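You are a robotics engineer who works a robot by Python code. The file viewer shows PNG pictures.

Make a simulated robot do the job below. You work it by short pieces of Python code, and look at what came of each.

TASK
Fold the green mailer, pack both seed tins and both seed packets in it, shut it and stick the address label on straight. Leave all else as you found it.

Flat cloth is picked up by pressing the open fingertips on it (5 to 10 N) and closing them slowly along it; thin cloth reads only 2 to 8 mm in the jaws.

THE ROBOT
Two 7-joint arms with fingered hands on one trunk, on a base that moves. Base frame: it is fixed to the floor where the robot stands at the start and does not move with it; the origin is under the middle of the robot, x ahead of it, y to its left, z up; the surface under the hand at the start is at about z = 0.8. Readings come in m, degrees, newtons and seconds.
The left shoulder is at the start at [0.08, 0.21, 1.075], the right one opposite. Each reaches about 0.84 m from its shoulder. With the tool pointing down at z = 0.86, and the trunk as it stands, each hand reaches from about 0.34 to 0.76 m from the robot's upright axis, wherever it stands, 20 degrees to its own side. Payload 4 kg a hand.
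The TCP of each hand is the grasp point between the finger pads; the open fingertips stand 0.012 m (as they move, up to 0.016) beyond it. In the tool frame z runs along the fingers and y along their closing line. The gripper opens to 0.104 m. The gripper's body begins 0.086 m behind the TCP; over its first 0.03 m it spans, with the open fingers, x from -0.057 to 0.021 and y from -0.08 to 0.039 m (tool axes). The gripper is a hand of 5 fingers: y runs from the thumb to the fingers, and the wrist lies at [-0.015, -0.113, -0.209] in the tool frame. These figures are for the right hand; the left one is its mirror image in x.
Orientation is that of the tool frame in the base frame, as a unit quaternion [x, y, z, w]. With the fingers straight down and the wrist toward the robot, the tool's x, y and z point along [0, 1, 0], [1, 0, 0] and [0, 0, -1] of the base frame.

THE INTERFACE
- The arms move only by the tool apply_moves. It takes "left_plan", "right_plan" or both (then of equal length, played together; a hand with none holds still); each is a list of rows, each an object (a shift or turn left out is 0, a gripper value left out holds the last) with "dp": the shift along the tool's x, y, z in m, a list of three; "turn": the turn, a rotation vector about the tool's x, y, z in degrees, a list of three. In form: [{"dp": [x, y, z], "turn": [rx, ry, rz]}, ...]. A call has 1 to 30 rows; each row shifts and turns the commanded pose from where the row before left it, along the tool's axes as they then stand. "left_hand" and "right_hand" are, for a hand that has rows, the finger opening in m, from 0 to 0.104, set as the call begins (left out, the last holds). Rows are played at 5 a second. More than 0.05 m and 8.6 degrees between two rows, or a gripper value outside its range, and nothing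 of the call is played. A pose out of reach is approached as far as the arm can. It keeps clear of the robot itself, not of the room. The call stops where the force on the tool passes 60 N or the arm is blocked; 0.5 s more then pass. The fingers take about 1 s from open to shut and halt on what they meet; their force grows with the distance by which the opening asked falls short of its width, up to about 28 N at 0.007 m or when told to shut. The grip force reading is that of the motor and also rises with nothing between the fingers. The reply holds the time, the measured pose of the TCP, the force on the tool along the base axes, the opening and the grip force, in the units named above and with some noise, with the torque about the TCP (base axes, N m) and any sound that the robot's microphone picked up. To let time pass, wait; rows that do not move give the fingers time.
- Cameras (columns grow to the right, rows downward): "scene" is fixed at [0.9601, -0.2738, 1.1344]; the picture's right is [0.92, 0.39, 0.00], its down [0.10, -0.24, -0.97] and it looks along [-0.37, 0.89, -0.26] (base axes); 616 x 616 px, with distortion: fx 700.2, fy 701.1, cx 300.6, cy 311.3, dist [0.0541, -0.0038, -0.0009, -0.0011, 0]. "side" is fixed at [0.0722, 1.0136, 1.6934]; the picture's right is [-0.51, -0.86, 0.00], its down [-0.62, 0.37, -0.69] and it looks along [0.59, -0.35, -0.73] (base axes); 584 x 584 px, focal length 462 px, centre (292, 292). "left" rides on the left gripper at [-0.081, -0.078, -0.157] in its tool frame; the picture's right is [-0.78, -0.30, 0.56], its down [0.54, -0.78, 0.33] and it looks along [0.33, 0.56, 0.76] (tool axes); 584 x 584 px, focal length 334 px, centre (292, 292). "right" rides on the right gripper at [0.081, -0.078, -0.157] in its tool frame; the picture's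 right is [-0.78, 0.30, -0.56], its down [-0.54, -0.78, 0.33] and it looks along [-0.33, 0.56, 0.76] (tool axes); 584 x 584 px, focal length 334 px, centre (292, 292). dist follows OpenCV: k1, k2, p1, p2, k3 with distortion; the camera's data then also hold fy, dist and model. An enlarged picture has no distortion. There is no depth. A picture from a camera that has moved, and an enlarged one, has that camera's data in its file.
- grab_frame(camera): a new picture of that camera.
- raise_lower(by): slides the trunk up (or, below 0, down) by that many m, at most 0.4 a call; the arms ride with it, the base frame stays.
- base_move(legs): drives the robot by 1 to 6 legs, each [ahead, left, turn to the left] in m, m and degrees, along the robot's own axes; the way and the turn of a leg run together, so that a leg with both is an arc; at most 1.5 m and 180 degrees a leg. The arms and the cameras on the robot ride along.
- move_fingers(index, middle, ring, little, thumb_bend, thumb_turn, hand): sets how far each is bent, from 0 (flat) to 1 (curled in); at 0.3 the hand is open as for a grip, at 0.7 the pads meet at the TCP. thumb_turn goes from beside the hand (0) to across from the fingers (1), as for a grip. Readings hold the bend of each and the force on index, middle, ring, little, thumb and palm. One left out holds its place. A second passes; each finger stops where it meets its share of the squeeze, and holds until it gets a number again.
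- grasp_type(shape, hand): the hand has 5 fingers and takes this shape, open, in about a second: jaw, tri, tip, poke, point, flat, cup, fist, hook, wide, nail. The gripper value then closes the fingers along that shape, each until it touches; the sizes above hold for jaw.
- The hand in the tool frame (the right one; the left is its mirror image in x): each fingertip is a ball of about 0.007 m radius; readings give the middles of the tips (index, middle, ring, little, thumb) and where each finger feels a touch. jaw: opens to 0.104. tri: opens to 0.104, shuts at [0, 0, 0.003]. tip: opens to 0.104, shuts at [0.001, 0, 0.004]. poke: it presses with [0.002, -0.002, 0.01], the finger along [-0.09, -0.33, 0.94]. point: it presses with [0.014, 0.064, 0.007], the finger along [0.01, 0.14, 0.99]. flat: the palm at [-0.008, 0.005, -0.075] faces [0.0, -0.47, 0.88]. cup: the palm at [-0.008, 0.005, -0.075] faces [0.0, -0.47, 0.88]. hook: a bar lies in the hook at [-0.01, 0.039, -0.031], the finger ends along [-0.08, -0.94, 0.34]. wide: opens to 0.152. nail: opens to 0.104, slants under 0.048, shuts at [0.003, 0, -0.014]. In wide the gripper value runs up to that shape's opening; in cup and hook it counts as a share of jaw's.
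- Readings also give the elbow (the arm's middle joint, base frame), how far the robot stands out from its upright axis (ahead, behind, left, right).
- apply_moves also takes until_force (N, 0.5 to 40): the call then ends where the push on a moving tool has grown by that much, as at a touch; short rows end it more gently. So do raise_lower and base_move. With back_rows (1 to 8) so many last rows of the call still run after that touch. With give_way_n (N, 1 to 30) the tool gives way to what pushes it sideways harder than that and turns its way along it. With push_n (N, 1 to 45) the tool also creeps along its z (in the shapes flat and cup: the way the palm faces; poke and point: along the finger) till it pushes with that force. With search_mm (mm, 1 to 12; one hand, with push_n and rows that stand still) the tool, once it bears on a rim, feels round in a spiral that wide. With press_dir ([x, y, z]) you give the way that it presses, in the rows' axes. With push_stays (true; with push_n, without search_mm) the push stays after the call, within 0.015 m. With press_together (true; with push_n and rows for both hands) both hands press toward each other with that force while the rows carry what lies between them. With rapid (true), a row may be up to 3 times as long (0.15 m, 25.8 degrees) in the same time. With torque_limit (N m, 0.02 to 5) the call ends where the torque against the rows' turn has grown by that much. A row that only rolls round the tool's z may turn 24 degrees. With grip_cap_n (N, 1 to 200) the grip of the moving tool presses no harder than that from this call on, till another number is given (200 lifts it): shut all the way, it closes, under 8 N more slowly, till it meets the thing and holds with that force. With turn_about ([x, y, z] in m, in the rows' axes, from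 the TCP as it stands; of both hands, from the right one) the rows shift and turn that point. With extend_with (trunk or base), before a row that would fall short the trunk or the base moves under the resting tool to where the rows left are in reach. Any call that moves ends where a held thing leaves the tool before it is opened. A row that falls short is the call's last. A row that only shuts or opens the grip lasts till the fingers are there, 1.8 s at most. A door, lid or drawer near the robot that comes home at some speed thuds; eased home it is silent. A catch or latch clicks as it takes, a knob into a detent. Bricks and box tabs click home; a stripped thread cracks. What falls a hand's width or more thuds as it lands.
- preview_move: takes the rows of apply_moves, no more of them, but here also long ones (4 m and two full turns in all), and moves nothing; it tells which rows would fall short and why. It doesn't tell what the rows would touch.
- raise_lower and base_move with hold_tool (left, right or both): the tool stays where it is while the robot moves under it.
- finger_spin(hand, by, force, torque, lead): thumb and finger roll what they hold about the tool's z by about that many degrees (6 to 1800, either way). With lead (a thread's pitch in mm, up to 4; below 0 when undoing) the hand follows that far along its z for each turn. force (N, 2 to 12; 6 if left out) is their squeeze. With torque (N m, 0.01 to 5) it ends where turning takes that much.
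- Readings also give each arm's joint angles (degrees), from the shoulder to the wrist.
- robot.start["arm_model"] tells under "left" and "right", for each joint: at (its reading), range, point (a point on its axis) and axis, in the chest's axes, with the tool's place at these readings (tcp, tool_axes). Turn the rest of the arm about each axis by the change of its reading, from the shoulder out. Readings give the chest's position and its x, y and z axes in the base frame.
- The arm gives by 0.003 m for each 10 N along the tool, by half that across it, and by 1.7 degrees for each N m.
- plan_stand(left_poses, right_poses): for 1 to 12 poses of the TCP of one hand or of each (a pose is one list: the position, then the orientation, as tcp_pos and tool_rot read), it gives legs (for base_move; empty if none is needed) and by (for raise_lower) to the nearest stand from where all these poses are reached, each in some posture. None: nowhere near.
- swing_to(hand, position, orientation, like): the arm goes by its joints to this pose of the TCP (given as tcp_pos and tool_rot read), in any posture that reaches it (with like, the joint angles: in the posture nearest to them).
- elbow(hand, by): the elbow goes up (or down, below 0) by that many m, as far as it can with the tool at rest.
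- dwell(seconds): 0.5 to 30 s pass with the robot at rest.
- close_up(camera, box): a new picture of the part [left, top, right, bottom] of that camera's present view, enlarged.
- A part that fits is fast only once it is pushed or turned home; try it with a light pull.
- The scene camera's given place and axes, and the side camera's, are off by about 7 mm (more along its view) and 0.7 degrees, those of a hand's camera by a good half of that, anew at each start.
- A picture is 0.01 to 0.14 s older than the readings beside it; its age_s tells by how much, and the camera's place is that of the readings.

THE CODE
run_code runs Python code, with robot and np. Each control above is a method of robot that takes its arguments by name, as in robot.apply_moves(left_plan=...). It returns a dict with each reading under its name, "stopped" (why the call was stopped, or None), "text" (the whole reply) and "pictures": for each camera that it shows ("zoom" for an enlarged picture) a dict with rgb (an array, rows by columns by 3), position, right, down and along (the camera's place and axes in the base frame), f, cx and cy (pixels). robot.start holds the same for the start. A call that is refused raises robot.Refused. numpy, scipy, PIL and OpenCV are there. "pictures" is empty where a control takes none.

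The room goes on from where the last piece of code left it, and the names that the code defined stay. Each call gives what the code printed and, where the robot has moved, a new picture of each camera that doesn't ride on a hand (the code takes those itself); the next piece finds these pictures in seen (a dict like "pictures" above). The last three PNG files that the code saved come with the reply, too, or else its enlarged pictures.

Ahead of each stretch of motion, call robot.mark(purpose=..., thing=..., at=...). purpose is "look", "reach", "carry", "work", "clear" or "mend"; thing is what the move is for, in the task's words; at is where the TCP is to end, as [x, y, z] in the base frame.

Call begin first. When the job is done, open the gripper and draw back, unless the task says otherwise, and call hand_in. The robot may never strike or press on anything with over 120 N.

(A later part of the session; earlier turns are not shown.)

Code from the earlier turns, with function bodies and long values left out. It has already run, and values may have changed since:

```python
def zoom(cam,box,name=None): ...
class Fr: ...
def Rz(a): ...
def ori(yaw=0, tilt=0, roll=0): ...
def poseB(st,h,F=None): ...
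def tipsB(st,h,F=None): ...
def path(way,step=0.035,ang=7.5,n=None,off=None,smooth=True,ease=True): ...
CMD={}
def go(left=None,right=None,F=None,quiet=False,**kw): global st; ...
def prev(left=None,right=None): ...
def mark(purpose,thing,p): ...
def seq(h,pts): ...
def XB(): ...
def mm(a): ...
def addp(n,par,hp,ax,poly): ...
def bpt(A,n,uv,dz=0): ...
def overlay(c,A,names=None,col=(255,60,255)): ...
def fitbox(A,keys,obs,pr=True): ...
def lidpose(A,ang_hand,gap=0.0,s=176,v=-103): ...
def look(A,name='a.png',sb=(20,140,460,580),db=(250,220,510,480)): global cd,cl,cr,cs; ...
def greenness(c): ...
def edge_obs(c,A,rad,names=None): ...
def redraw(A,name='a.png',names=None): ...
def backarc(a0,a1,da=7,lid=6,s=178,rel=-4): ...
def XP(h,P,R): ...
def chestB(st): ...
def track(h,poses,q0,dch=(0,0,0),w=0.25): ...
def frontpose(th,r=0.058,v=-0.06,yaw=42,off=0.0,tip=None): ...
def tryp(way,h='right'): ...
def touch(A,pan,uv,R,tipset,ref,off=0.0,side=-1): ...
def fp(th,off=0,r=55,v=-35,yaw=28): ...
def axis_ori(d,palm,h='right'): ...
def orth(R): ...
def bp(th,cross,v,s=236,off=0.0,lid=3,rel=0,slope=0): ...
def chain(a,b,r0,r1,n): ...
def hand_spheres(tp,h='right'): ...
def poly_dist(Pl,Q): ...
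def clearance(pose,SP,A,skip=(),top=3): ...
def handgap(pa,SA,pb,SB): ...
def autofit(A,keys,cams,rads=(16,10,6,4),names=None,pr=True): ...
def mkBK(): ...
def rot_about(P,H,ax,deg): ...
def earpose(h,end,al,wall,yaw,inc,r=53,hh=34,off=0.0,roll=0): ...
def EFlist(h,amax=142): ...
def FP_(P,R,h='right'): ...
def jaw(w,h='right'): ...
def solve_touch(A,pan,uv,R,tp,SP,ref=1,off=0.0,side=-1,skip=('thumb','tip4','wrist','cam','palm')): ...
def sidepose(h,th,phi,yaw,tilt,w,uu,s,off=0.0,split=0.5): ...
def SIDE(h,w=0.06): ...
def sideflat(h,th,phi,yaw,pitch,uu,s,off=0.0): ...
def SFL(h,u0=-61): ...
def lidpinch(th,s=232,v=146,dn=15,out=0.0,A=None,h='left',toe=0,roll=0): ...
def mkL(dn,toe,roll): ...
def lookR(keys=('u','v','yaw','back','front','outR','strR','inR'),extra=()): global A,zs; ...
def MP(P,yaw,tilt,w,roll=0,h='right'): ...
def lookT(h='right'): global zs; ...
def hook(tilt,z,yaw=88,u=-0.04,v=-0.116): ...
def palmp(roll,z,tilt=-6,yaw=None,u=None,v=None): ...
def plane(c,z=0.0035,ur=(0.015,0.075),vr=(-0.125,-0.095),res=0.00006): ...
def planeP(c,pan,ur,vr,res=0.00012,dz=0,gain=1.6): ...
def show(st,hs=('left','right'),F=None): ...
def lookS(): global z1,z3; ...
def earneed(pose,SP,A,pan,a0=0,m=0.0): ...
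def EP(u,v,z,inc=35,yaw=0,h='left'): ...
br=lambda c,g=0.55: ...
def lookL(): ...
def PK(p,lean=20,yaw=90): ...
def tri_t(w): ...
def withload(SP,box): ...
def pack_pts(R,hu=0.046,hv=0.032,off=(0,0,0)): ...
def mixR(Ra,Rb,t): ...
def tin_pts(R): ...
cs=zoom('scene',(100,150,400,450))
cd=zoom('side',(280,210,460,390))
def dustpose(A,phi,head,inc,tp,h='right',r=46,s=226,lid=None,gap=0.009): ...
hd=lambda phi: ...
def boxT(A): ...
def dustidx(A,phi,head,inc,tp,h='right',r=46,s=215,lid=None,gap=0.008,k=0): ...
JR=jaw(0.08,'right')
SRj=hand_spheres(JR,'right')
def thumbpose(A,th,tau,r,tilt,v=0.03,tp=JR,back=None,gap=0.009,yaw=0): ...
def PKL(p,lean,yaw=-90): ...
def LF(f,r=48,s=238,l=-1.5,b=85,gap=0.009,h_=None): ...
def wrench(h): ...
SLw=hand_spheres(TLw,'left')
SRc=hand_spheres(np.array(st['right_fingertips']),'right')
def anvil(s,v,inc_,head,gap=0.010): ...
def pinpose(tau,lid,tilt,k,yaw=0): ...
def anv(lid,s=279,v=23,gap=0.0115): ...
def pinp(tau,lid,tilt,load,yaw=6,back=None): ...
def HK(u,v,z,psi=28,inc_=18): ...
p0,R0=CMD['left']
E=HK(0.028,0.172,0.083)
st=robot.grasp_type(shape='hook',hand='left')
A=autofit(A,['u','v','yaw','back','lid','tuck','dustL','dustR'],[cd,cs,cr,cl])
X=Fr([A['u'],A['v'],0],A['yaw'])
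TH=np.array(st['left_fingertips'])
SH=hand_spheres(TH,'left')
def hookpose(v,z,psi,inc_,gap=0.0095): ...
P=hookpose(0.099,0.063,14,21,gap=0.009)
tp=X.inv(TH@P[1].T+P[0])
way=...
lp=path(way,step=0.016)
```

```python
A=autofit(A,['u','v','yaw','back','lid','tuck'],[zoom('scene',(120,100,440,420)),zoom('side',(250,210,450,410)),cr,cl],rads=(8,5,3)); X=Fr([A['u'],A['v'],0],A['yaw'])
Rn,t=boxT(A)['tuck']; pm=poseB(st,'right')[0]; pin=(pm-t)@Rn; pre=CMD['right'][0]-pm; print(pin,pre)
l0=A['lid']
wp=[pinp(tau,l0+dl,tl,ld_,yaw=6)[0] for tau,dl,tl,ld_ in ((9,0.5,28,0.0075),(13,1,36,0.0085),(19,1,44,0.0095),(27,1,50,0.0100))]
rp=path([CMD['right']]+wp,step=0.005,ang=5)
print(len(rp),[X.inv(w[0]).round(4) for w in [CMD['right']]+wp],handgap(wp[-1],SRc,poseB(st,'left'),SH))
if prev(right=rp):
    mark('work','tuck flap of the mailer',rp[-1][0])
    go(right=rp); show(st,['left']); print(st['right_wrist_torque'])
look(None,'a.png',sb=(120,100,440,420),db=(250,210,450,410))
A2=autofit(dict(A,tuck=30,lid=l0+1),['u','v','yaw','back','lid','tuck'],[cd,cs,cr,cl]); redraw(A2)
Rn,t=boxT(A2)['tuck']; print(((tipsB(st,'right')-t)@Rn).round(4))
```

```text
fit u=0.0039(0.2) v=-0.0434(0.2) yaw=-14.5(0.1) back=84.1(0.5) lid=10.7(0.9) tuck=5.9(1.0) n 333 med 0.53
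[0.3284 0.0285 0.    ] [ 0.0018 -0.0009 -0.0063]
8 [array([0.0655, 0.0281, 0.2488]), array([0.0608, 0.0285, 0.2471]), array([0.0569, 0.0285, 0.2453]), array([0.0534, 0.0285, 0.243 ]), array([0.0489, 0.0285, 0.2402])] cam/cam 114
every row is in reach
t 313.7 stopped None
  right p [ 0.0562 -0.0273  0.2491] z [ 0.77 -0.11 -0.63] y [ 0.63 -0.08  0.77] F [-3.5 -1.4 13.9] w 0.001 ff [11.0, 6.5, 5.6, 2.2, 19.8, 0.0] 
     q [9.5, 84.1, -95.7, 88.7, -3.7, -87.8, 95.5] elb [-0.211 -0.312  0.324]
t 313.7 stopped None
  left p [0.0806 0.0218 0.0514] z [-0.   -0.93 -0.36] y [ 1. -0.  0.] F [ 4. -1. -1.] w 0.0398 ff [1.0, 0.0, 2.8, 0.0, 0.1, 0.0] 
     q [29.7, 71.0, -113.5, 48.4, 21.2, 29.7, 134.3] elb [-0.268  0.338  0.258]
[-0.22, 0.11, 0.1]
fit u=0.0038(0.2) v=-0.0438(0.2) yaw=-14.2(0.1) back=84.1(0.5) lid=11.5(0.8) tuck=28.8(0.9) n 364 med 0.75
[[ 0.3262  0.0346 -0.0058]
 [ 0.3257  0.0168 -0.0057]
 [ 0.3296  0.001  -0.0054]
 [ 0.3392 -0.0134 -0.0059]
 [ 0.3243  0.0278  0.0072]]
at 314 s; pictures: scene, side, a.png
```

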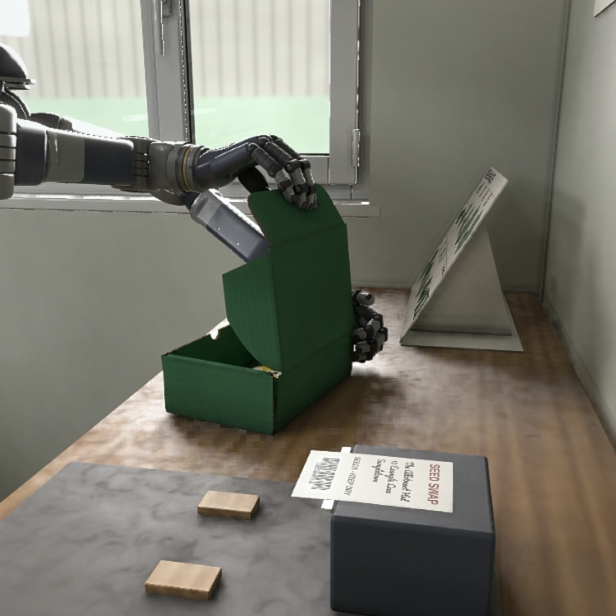

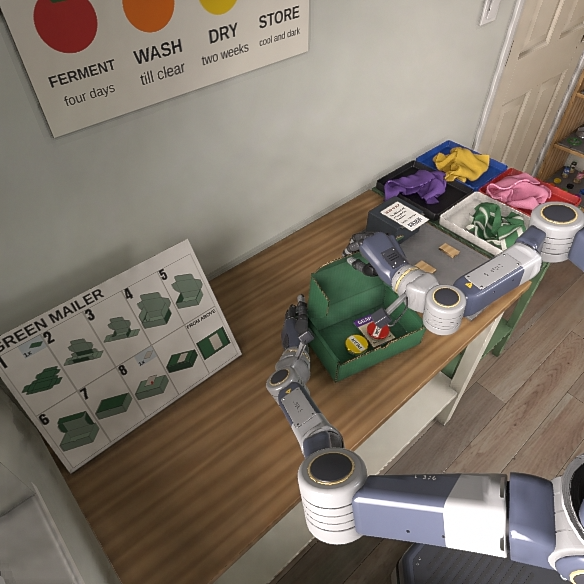

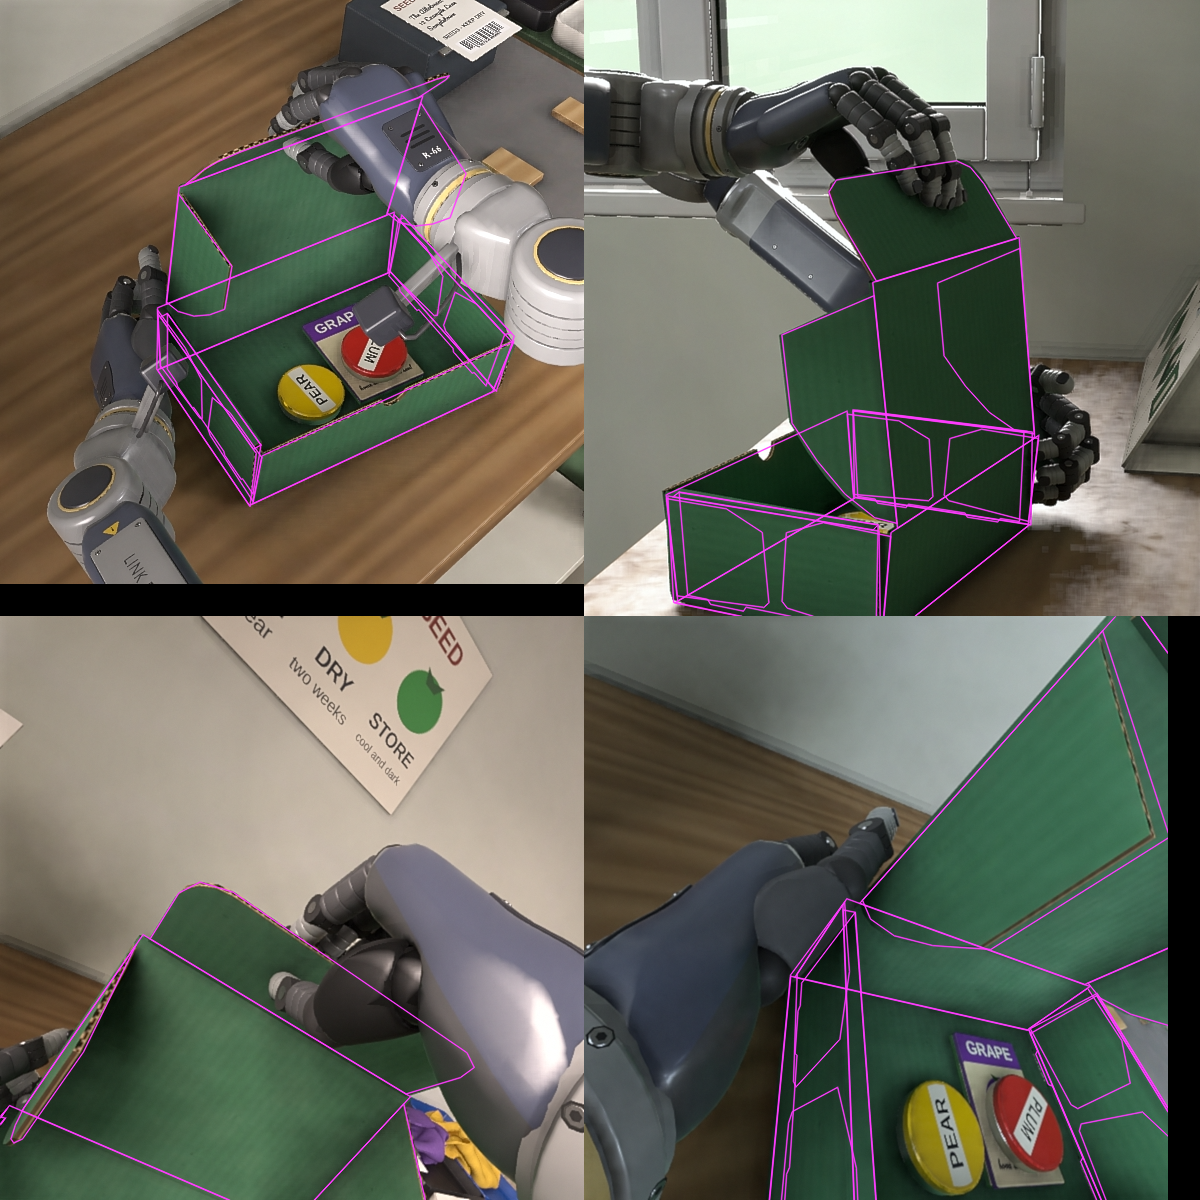

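```python
A=dict(A2); X=Fr([A['u'],A['v'],0],A['yaw'])
Rn,t=boxT(A)['tuck']; pm=poseB(st,'right')[0]; pin=(pm-t)@Rn; pre=CMD['right'][0]-pm; print(pin,pre)
l0=A['lid']
wp=[pinp(tau,l0+dl,tl,ld_,yaw=5)[0] for tau,dl,tl,ld_ in ((42,0,54,0.0075),(57,-0.5,58,0.0058),(72,-1,63,0.0045),(86,-1.5,68,0.0035))]
rp=path([CMD['right']]+wp,step=0.006,ang=4)
print(len(rp),[X.inv(w[0]).round(4) for w in [CMD['right']]+wp],handgap(wp[-1],SRc,poseB(st,'left'),SH),clearance(wp[-1],SRc,dict(A,tuck=86,lid=l0-1.5),skip=('tip0','tip1','tip2','tip3','tip4'),top=4))
if prev(right=rp):
    mark('work','tuck flap of the mailer',rp[-1][0])
    go(right=rp); show(st,['left']); print(st['right_wrist_torque'])
look(None,'a.png',sb=(120,100,440,420),db=(250,210,450,410))
A2=autofit(dict(A,tuck=84,lid=l0-1),['u','v','yaw','back','lid','tuck'],[cd,cs,cr,cl]); redraw(A2)
Rn,t=boxT(A2)['tuck']; print(((tipsB(st,'right')-t)@Rn).round(4))
```

```text
[0.3281 0.0288 0.0003] [ 0.0021 -0.0007 -0.0089]
7 [array([0.049 , 0.0287, 0.2402]), array([0.0416, 0.0288, 0.2363]), array([0.0367, 0.0288, 0.2304]), array([0.0339, 0.0288, 0.2228]), array([0.0335, 0.0288, 0.2149])] cam/cam 93 ['dist2-tuck 0', 'dist1-lid 29', 'thumb-dustL 60', 'dist3-dustR 93']
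every row is in reach
t 315.8 stopped None
  right p [ 0.0411 -0.0241  0.2221] z [ 0.92 -0.14 -0.36] y [ 0.36 -0.05  0.93] F [-2.1 -1.1 10.1] w 0.001 ff [11.3, 10.2, 2.6, 0.0, 13.9, 0.0] 
     q [5.6, 77.3, -109.6, 84.0, -25.9, -97.0, 109.0] elb [-0.211 -0.285  0.293]
t 315.8 stopped None
  left p [0.0805 0.0217 0.0512] z [-0.   -0.93 -0.36] y [ 1.   -0.01  0.  ] F [ 2.9  0.7 -1.2] w 0.0394 ff [0.5, 0.1, 2.4, 0.0, 0.1, 0.0] 
     q [29.7, 70.9, -113.5, 48.4, 21.2, 29.7, 134.2] elb [-0.268  0.338  0.258]
[-0.14, -0.19, -0.02]
fit u=0.0036(0.2) v=-0.0438(0.2) yaw=-14.1(0.1) back=84.2(0.4) lid=10.3(0.7) tuck=81.6(0.5) n 373 med 0.73
[[ 0.3237  0.0366 -0.0036]
 [ 0.3242  0.0169 -0.0044]
 [ 0.3277  0.0017 -0.0039]
 [ 0.3347 -0.015  -0.0083]
 [ 0.3282  0.0278  0.0083]]
at 316 s; pictures: scene, side, a.png
```

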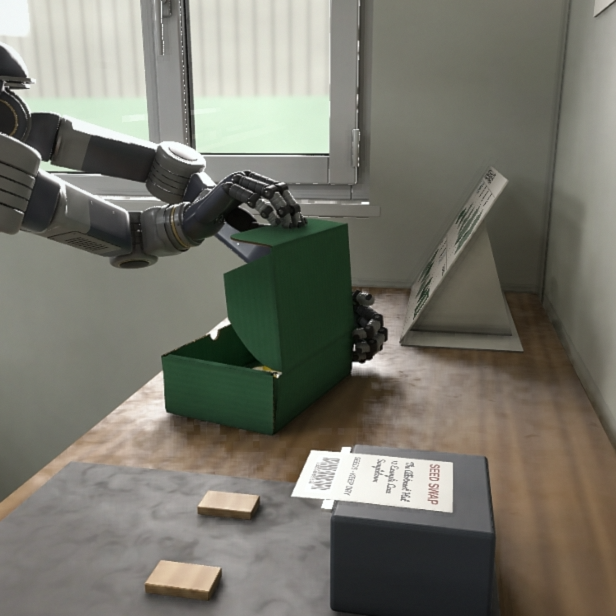

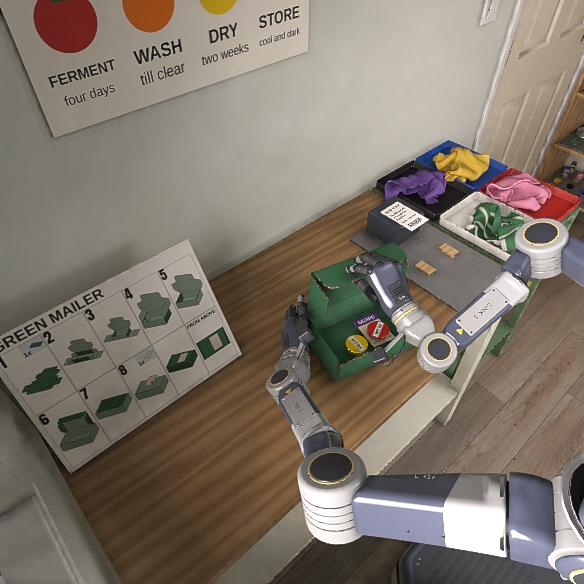

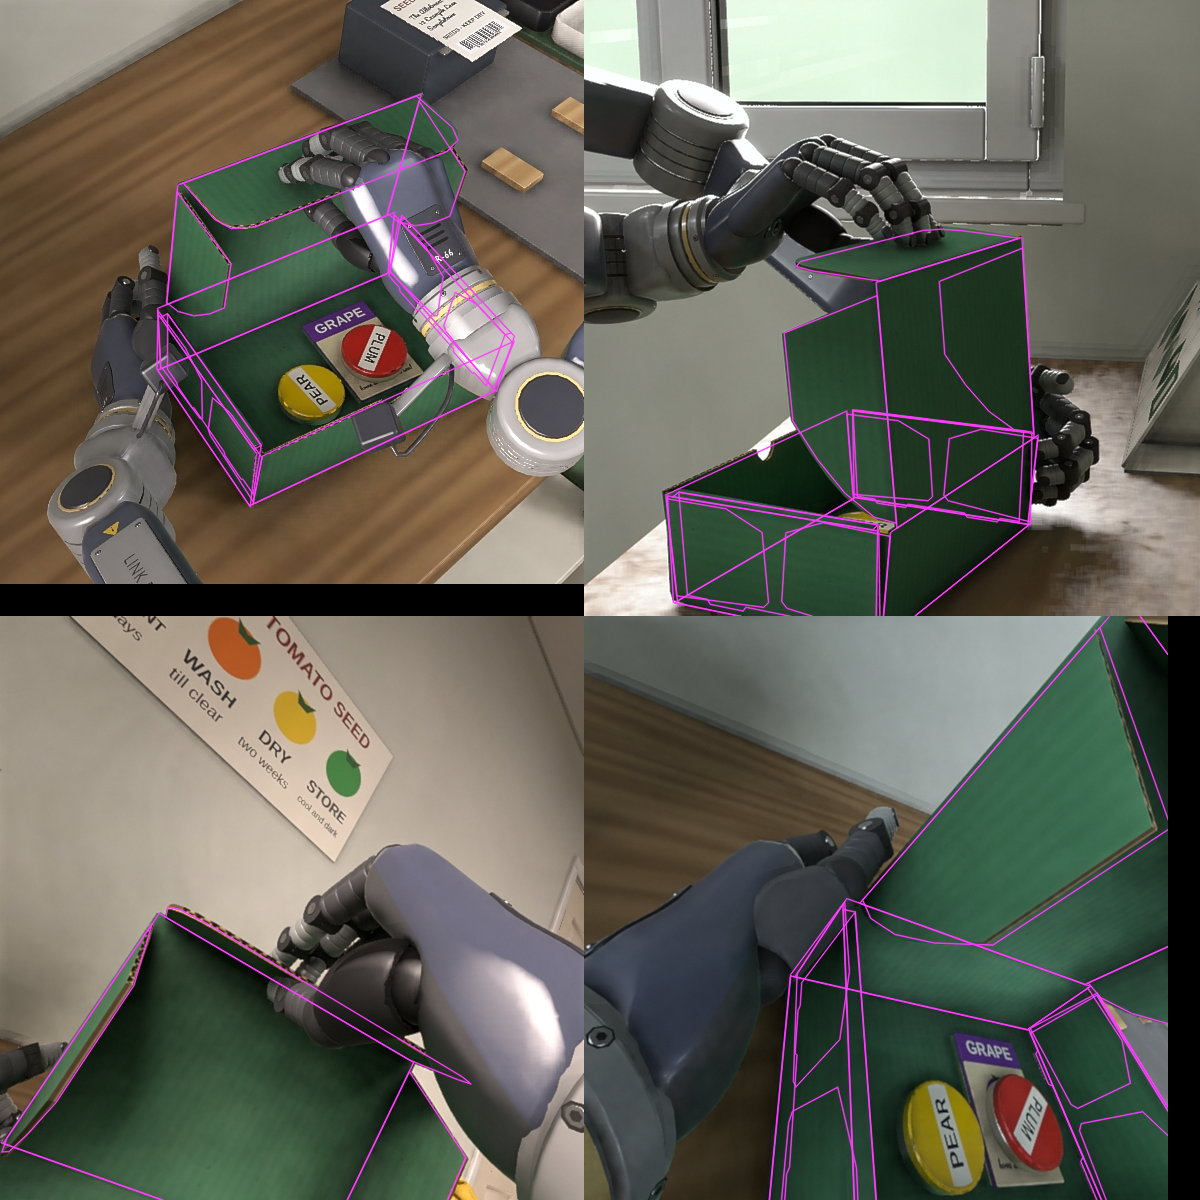

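```python
A=dict(A2); X=Fr([A['u'],A['v'],0],A['yaw'])
p0,R0=CMD['right']; pm=poseB(st,'right')[0]
def byf(u,v,z,tilt,yaw=0,k=0):
    R=X.R@ori(yaw,tilt,0); return (X([u,v,z])-R@JR[k],R)
way=[(p0,R0),(pm+X.R@np.array([-0.003,0,0.018]),X.R@ori(5,64,0)),byf(0.058,0.055,0.300,42,3),byf(0.088,0.078,0.326,22,0)]
rp=path(way,step=0.025,ang=7)
for tau in (25,45,65):
    print(tau,[clearance(p,SRj,dict(A,tuck=tau),top=1)[0] for p in rp])
print([handgap(p,SRj,poseB(st,'left'),SH) for p in rp[-3:]], X.inv(rp[-1][0]+rp[-1][1]@JR[4]))
rp=[(p0+[0,0,0.003],R0),(p0+[0,0,0.007],R0)]+path([(p0+[0,0,0.007],R0)]+way[1:],step=0.025,ang=7)
if prev(right=rp):
    mark('reach','tuck flap of the mailer',rp[-1][0])
    go(right=rp,right_hand=0.08); show(st,['left'])
look(None,'a.png',sb=(120,100,440,420),db=(250,210,450,410))
A2=autofit(dict(A,tuck=45,lid=14),['u','v','yaw','back','lid','tuck'],[cd,cs,cr,cl],rads=(26,16,10,6,4)); redraw(A2)
```

```text
25 ['tip3-tuck -2', 'dist0-tuck 10', 'tip0-tuck 16', 'tip0-tuck 20', 'tip0-tuck 24', 'tip0-tuck 32', 'tip4-tuck 40', 'tip4-tuck 34', 'tip4-tuck 33']
45 ['dist3-tuck 17', 'dist0-tuck 31', 'tip4-tuck 38', 'tip4-tuck 34', 'tip4-tuck 30', 'tip4-tuck 26', 'tip4-tuck 23', 'tip4-tuck 27', 'tip4-tuck 30']
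65 ['tip0-tuck 36', 'thumb-tuck 24', 'thumb-tuck 16', 'tip4-tuck 12', 'tip4-tuck 12', 'tip4-tuck 17', 'tip4-tuck 25', 'tip4-tuck 37', 'tip4-tuck 44']
['tip4/cam 123', 'tip4/cam 128', 'tip4/cam 132'] [0.0007 0.0717 0.2914]
every row is in reach
t 318.5 stopped None
  right p [0.06   0.0155 0.3111] z [ 0.37 -0.09 -0.93] y [ 0.9  -0.22  0.38] F [-0.2  0.5 -0.1] w 0.0803 ff [0.0, 0.0, 0.0, 0.0, 0.0, 0.0] 
     q [-5.6, 94.2, -71.4, 64.3, 26.5, -94.5, 71.1] elb [-0.204 -0.228  0.368]
t 318.5 stopped None
  left p [0.0804 0.0215 0.0507] z [-0.   -0.94 -0.35] y [ 1. -0.  0.] F [-0.4 -0.6 -0.3] w 0.0397 ff [0.0, 0.1, 0.0, 0.1, 0.0, 0.0] 
     q [30.0, 71.1, -113.5, 49.2, 21.2, 29.2, 134.2] elb [-0.27   0.34   0.262]
fit u=0.0019(0.2) v=-0.0435(0.2) yaw=-13.6(0.1) back=84.3(0.5) lid=9.0(0.8) tuck=39.7(0.7) n 424 med 0.7
at 319 s; pictures: scene, side, a.png
```

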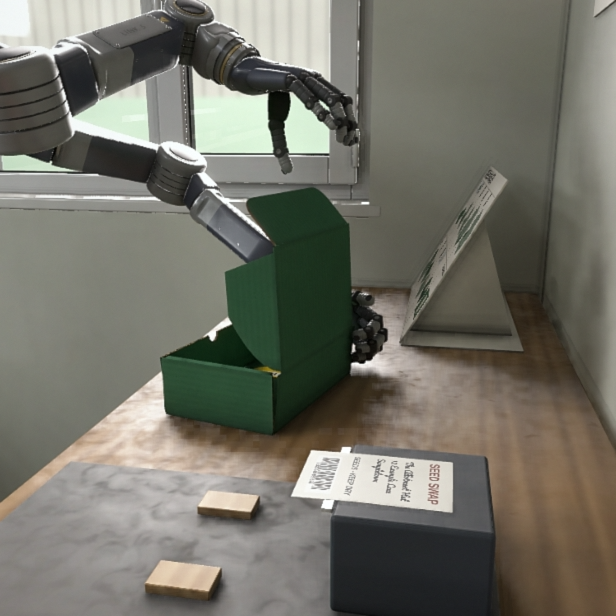

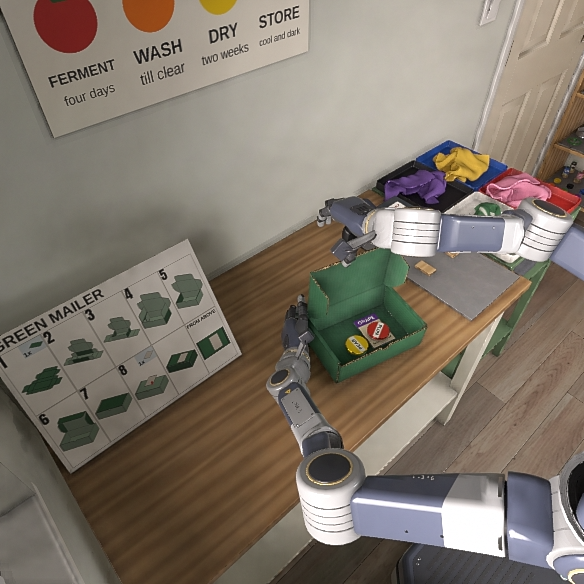

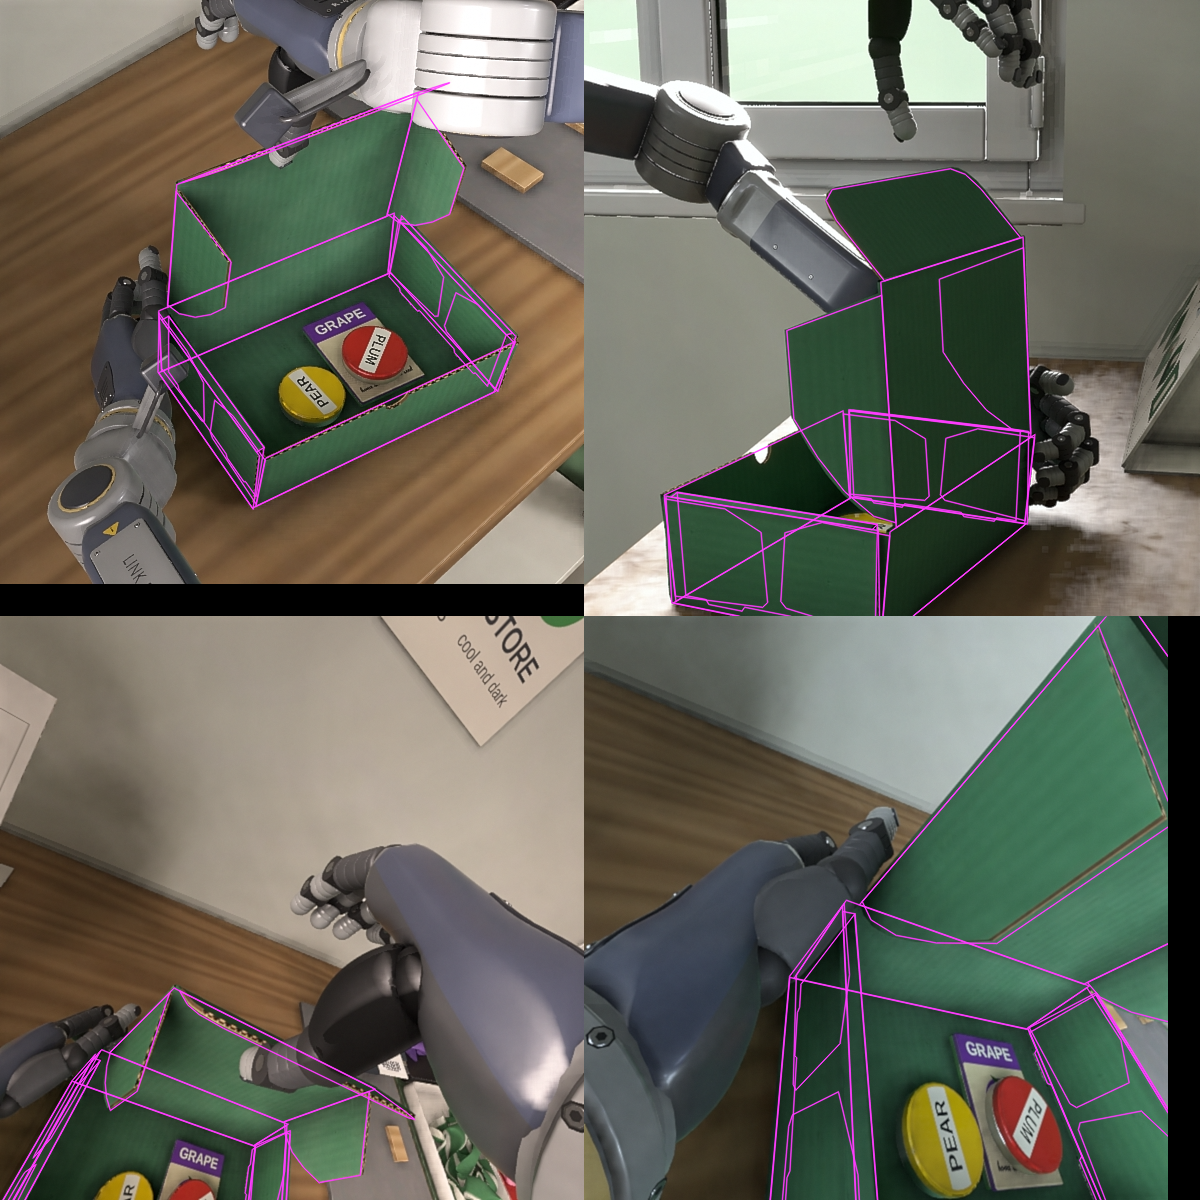

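```python
A=dict(A2); X=Fr([A['u'],A['v'],0],A['yaw']); JR=np.array(st['right_fingertips']); SRj=hand_spheres(JR,'right'); print(JR, poseB(st,'right')[0]-CMD['right'][0])
VT=0.087
def TPose(lid,tau,r,tilt=22,gap=0.009,v=None,back=None):
    A3=dict(A,tuck=tau,lid=lid,back=back or A['back']); P=bpt(A3,'tuck',(289.5+r,(v or VT)*1000),-gap); R=X.R@ori(0,tilt,0)
    return (P-R@JR[4],R),A3
rr=lambda lid,tau:54-8*np.radians(lid+tau-49)
keys=[(9,40),(16,50),(20,60),(22,70),(24,82),(27,93),(31,101)]
wp=[TPose(9,40,54,gap=0.024)[0]]+[TPose(l,t_,rr(l,t_))[0] for l,t_ in keys]
rp=path([CMD['right']]+wp[:2],step=0.018)+path(wp[1:],step=0.009)
print(len(rp),[X.inv(w[0]+w[1]@JR[4]).round(3) for w in wp])
print([clearance(p,SRj,A,skip=('tip4',),top=1)[0] for p in rp[:5]])
for l,t_ in keys+[(45,102),(60,102),(70,102),(78,100)]:
    P,A3=TPose(l,t_,rr(l,t_)); print(l,t_,clearance(P,SRj,A3,skip=('tip4',),top=3),handgap(P,SRj,poseB(st,'left'),SH))
ok=prev(right=rp); print(tryp([TPose(l,102,rr(l,102))[0] for l in (31,45,60,70,78)]))
```

```text
[[ 0.0059  0.0472  0.0037]
 [-0.011   0.0469  0.0045]
 [-0.027   0.0467 -0.0004]
 [-0.0423  0.0479 -0.015 ]
 [ 0.     -0.0478  0.0033]] [-0.0033  0.0002 -0.0005]
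20 [array([0.053, 0.087, 0.273]), array([0.042, 0.087, 0.262]), array([0.015, 0.087, 0.248]), array([0.   , 0.087, 0.235]), array([-0.007,  0.087,  0.223]), array([-0.011,  0.087,  0.21 ]), array([-0.015,  0.087,  0.197]), array([-0.02 ,  0.087,  0.185])]
['thumb-tuck 28', 'thumb-tuck 22', 'thumb-tuck 21', 'thumb-tuck 19', 'thumb-tuck 10']
9 40 ['thumb-tuck 3', 'thumb-lid 56', 'thumb-dustL 64'] tip4/cam 122
16 50 ['thumb-tuck 5', 'thumb-lid 52', 'thumb-dustL 60'] tip4/cam 100
20 60 ['thumb-tuck 7', 'thumb-lid 49', 'thumb-dustL 54'] tip4/cam 87
22 70 ['thumb-tuck 8', 'thumb-lid 46', 'thumb-dustL 48'] tip4/cam 80
24 82 ['thumb-tuck 9', 'thumb-dustL 39', 'thumb-lid 43'] tip4/cam 74
27 93 ['thumb-tuck 9', 'thumb-dustL 31', 'thumb-lid 39'] tip4/cam 70
31 101 ['thumb-tuck 9', 'thumb-dustL 25', 'thumb-lid 35'] thumb/cam 66
45 102 ['thumb-tuck 8', 'thumb-dustL 24', 'thumb-lid 31'] thumb/cam 63
60 102 ['thumb-tuck 7', 'thumb-dustL 22', 'thumb-lid 25'] palm/cam 64
70 102 ['thumb-tuck 6', 'thumb-lid 20', 'thumb-dustL 21'] tip0/thumb 50
78 100 ['thumb-tuck 5', 'thumb-front 10', 'tip1-lid 14'] tip0/thumb 43
every row is in reach
every row is in reach
at 319 s; pictures: scene, side
```

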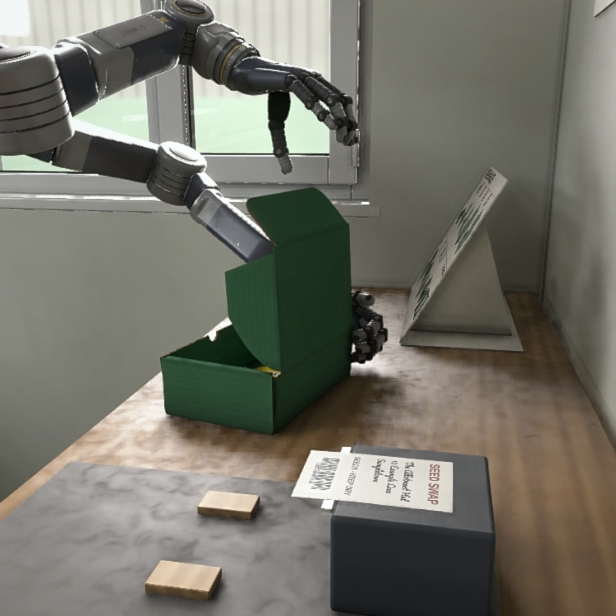

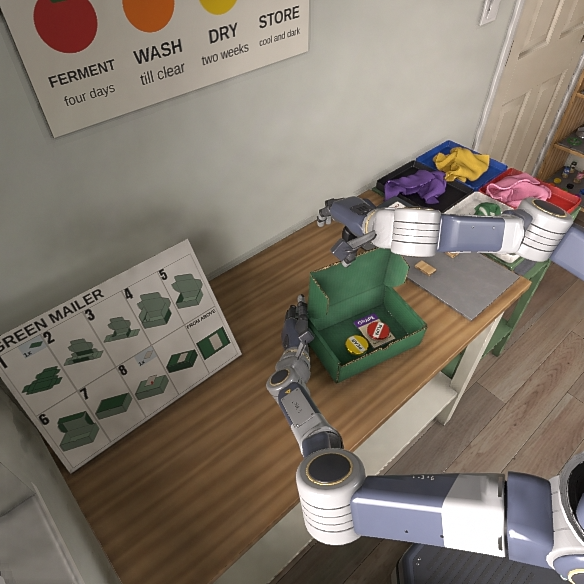

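```python
CMD['right']=(CMD['right'][0]+[-0.002,0,0],CMD['right'][1])
rp=path([CMD['right']]+wp[:2],step=0.018)+path(wp[1:6],step=0.009)
mark('work','lid of the mailer',rp[-1][0])
go(right=rp); show(st,['left']); print(st['right_touch'])
look(None,'a.png',sb=(120,100,440,420),db=(250,210,450,410))
A2=autofit(dict(A,tuck=80,lid=25),['u','v','yaw','back','lid','tuck'],[cd,cs,cr,cl],rads=(26,16,10,6,4)); redraw(A2)
Rn,t=boxT(A2)['tuck']; print(((tipsB(st,'right')-t)@Rn).round(4)[4])
```

```text
t 322.3 stopped None
  right p [0.0531 0.0345 0.2336] z [ 0.36 -0.09 -0.93] y [ 0.9  -0.22  0.37] F [-1.4  0.2  4.7] w 0.0817 ff [0.0, 0.0, 0.1, 0.1, 3.8, 0.0] 
     q [-6.6, 86.8, -76.4, 66.4, 22.7, -92.0, 78.2] elb [-0.201 -0.225  0.323]
t 322.3 stopped None
  left p [0.0802 0.0216 0.0508] z [-0.   -0.93 -0.36] y [ 1. -0.  0.] F [-0.4 -1.1  0. ] w 0.0397 ff [0.1, 0.1, 0.0, 0.0, 0.0, 0.1] 
     q [30.2, 71.6, -113.6, 49.7, 21.2, 29.0, 134.5] elb [-0.266  0.34   0.261]
[None, None, None, None, [0.0045, -0.0563, 0.0114]]
fit u=0.0020(0.2) v=-0.0431(0.2) yaw=-13.8(0.1) back=85.1(0.4) lid=24.3(0.6) tuck=78.0(0.6) n 392 med 0.84
[ 0.3339  0.0871 -0.0076]
at 322 s; pictures: scene, side, a.png
```

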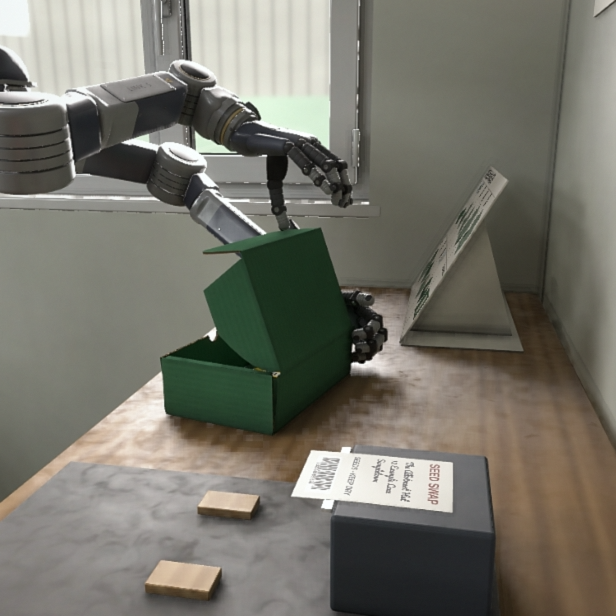

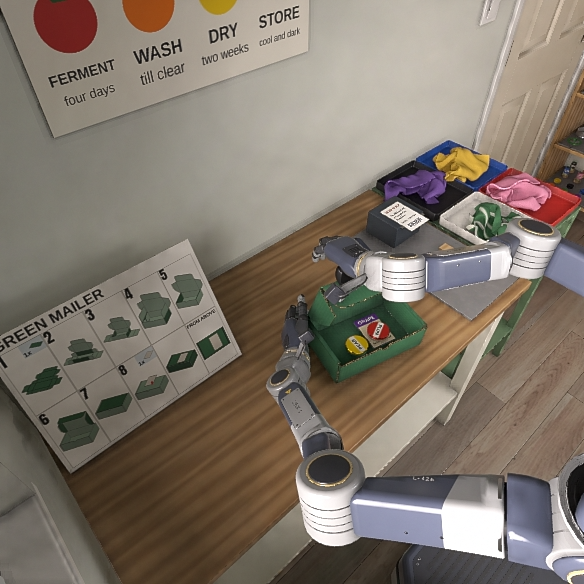

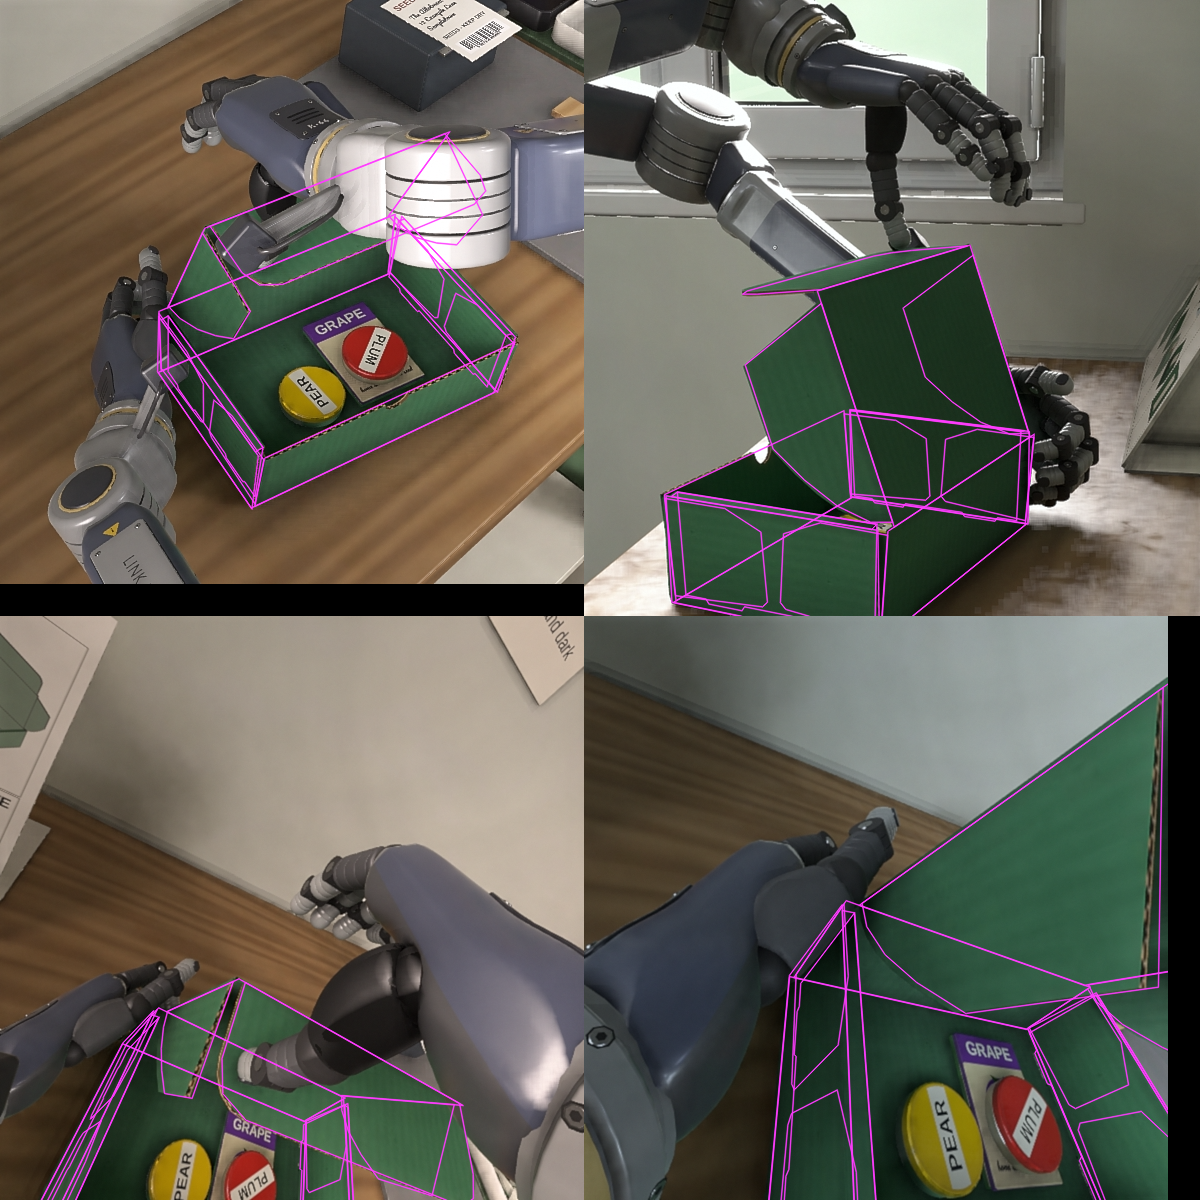

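```python
A=dict(A2); X=Fr([A['u'],A['v'],0],A['yaw'])
rr=lambda lid,tau:44.4-8*np.radians(lid+tau-102.3)
wp=[TPose(l,t_,rr(l,t_),gap=0.0075)[0] for l,t_ in ((27,92),(31,101),(39,104),(46,104),(53,104))]
rp=path([CMD['right']]+wp,step=0.008)
print(len(rp))
mark('work','lid of the mailer',rp[-1][0])
go(right=rp); show(st,['left']); print(st['right_touch'])
look(None,'a.png',sb=(130,200,400,470),db=(270,240,440,410))
A2=autofit(dict(A,tuck=101,lid=53),['u','v','yaw','back','lid','tuck'],[cd,cs,cr,cl],rads=(20,14,10,6,4)); redraw(A2)
Rn,t=boxT(A2)['tuck']; print(((tipsB(st,'right')-t)@Rn).round(4)[4])
```

```text
12
t 325.2 stopped None
  right p [0.0141 0.0459 0.161 ] z [ 0.36 -0.09 -0.93] y [ 0.9  -0.21  0.37] F [-2.1  0.3  3.1] w 0.0789 ff [0.1, 0.0, 0.0, 0.0, 4.0, 0.0] 
     q [-6.7, 78.2, -81.9, 73.1, 17.4, -94.0, 87.5] elb [-0.209 -0.222  0.288]
t 325.2 stopped None
  left p [0.0806 0.0203 0.0513] z [ 0.   -0.93 -0.36] y [ 1.   -0.    0.01] F [ 0.7 -0.2  0.9] w 0.0397 ff [0.1, 0.1, 1.2, 0.0, 0.0, 0.0] 
     q [29.8, 70.9, -113.4, 48.7, 21.2, 29.5, 134.2] elb [-0.27   0.341  0.26 ]
[None, None, None, None, [0.0001, -0.0451, 0.0073]]
fit u=0.0033(0.2) v=-0.0436(0.2) yaw=-14.1(0.1) back=85.1(0.4) lid=52.0(0.5) tuck=99.1(0.8) n 400 med 0.93
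[ 0.3319  0.0886 -0.0057]
at 325 s; pictures: scene, side, a.png
```

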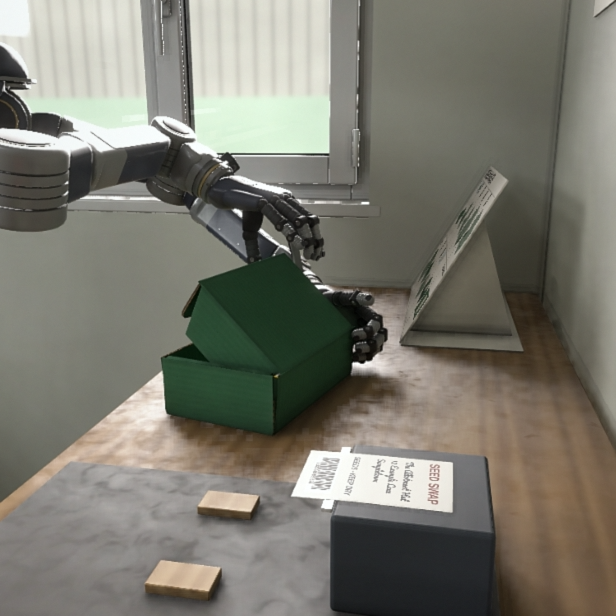

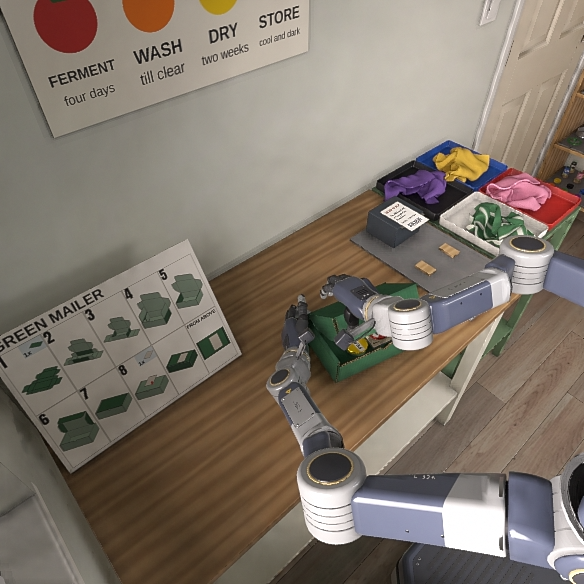

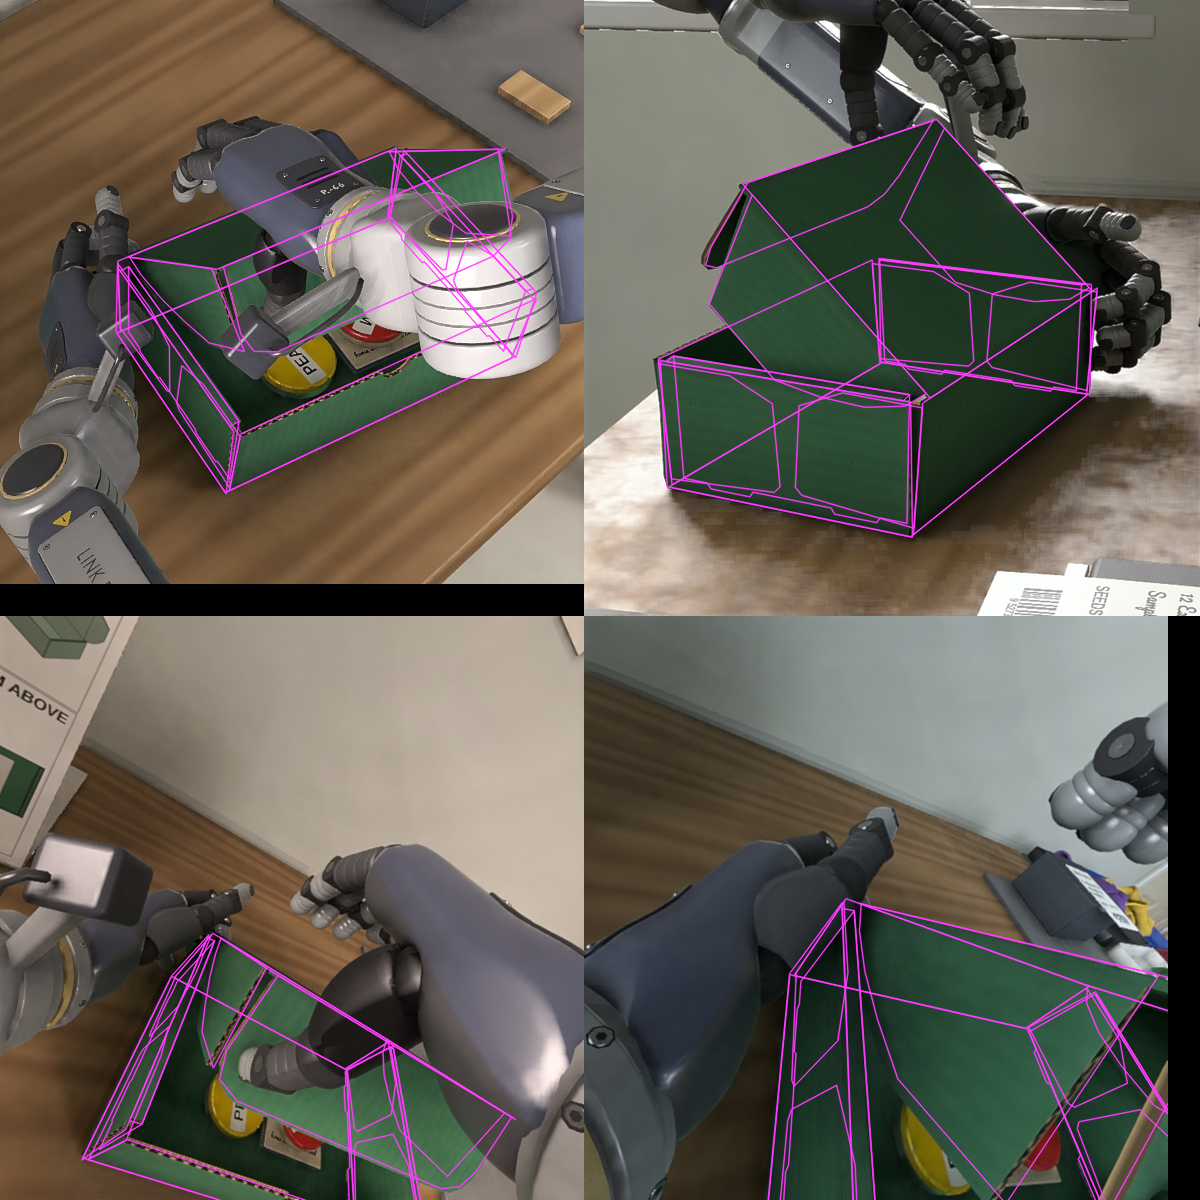

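```python
A=dict(A2); X=Fr([A['u'],A['v'],0],A['yaw'])
rr=lambda lid,tau,tl:42.4-7*np.radians(lid+tau-156+22-tl)
keys=((59,104.5,19),(65,105,16),(70,105,13),(75,104.5,11))
W=[TPose(l,t_,rr(l,t_,tl),tl,gap=0.0075) for l,t_,tl in keys]
for (P,A3),k in zip(W,keys):
    A4=dict(A3,tuck=A3['tuck']-5,lid=A3['lid']-1)
    print(k,X.inv(P[0]+P[1]@JR[4]).round(3),'tuck tip',X.inv(bpt(A4,'tuck',(354.5,0))).round(3),clearance(P,SRj,A4,skip=('tip4',),top=3),handgap(P,SRj,poseB(st,'left'),SH))
print(X.inv(bpt(A,'front',(-145,0))))
rp=path([CMD['right']]+[w[0] for w in W],step=0.007)
print(len(rp)); prev(right=rp)
print([x[0].round(0) for x in track('right',[w[0] for w in W],st['right_joint angles'],w=0)])
```

```text
(59, 104.5, 19) [-0.059  0.087  0.122] tuck tip [-0.065  0.     0.102] ['thumb-tuck 1', 'thumb-dustL 19', 'tip1-lid 25'] tip0/thumb 55
(65, 105, 16) [-0.063  0.087  0.108] tuck tip [-0.067  0.     0.086] ['thumb-tuck 0', 'tip1-lid 17', 'thumb-dustL 18'] tip0/thumb 44
(70, 105, 13) [-0.065  0.087  0.096] tuck tip [-0.068  0.     0.073] ['thumb-tuck -1', 'tip1-lid 8', 'tip0-dustL 14'] tip0/thumb 37
(75, 104.5, 11) [-0.067  0.087  0.085] tuck tip [-0.068  0.     0.061] ['thumb-tuck -1', 'tip1-lid -1', 'tip0-dustL 8'] tip0/thumb 33
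[-0.0785 -0.      0.0728]
11
every row is in reach
[array([ -7.,  76., -82.,  71.,  18., -93.,  88.]), array([ -7.,  75., -81.,  70.,  20., -92.,  87.]), array([ -7.,  74., -80.,  68.,  22., -90.,  87.]), array([ -7.,  73., -80.,  67.,  23., -89.,  86.])]
at 325 s; pictures: scene, side
```

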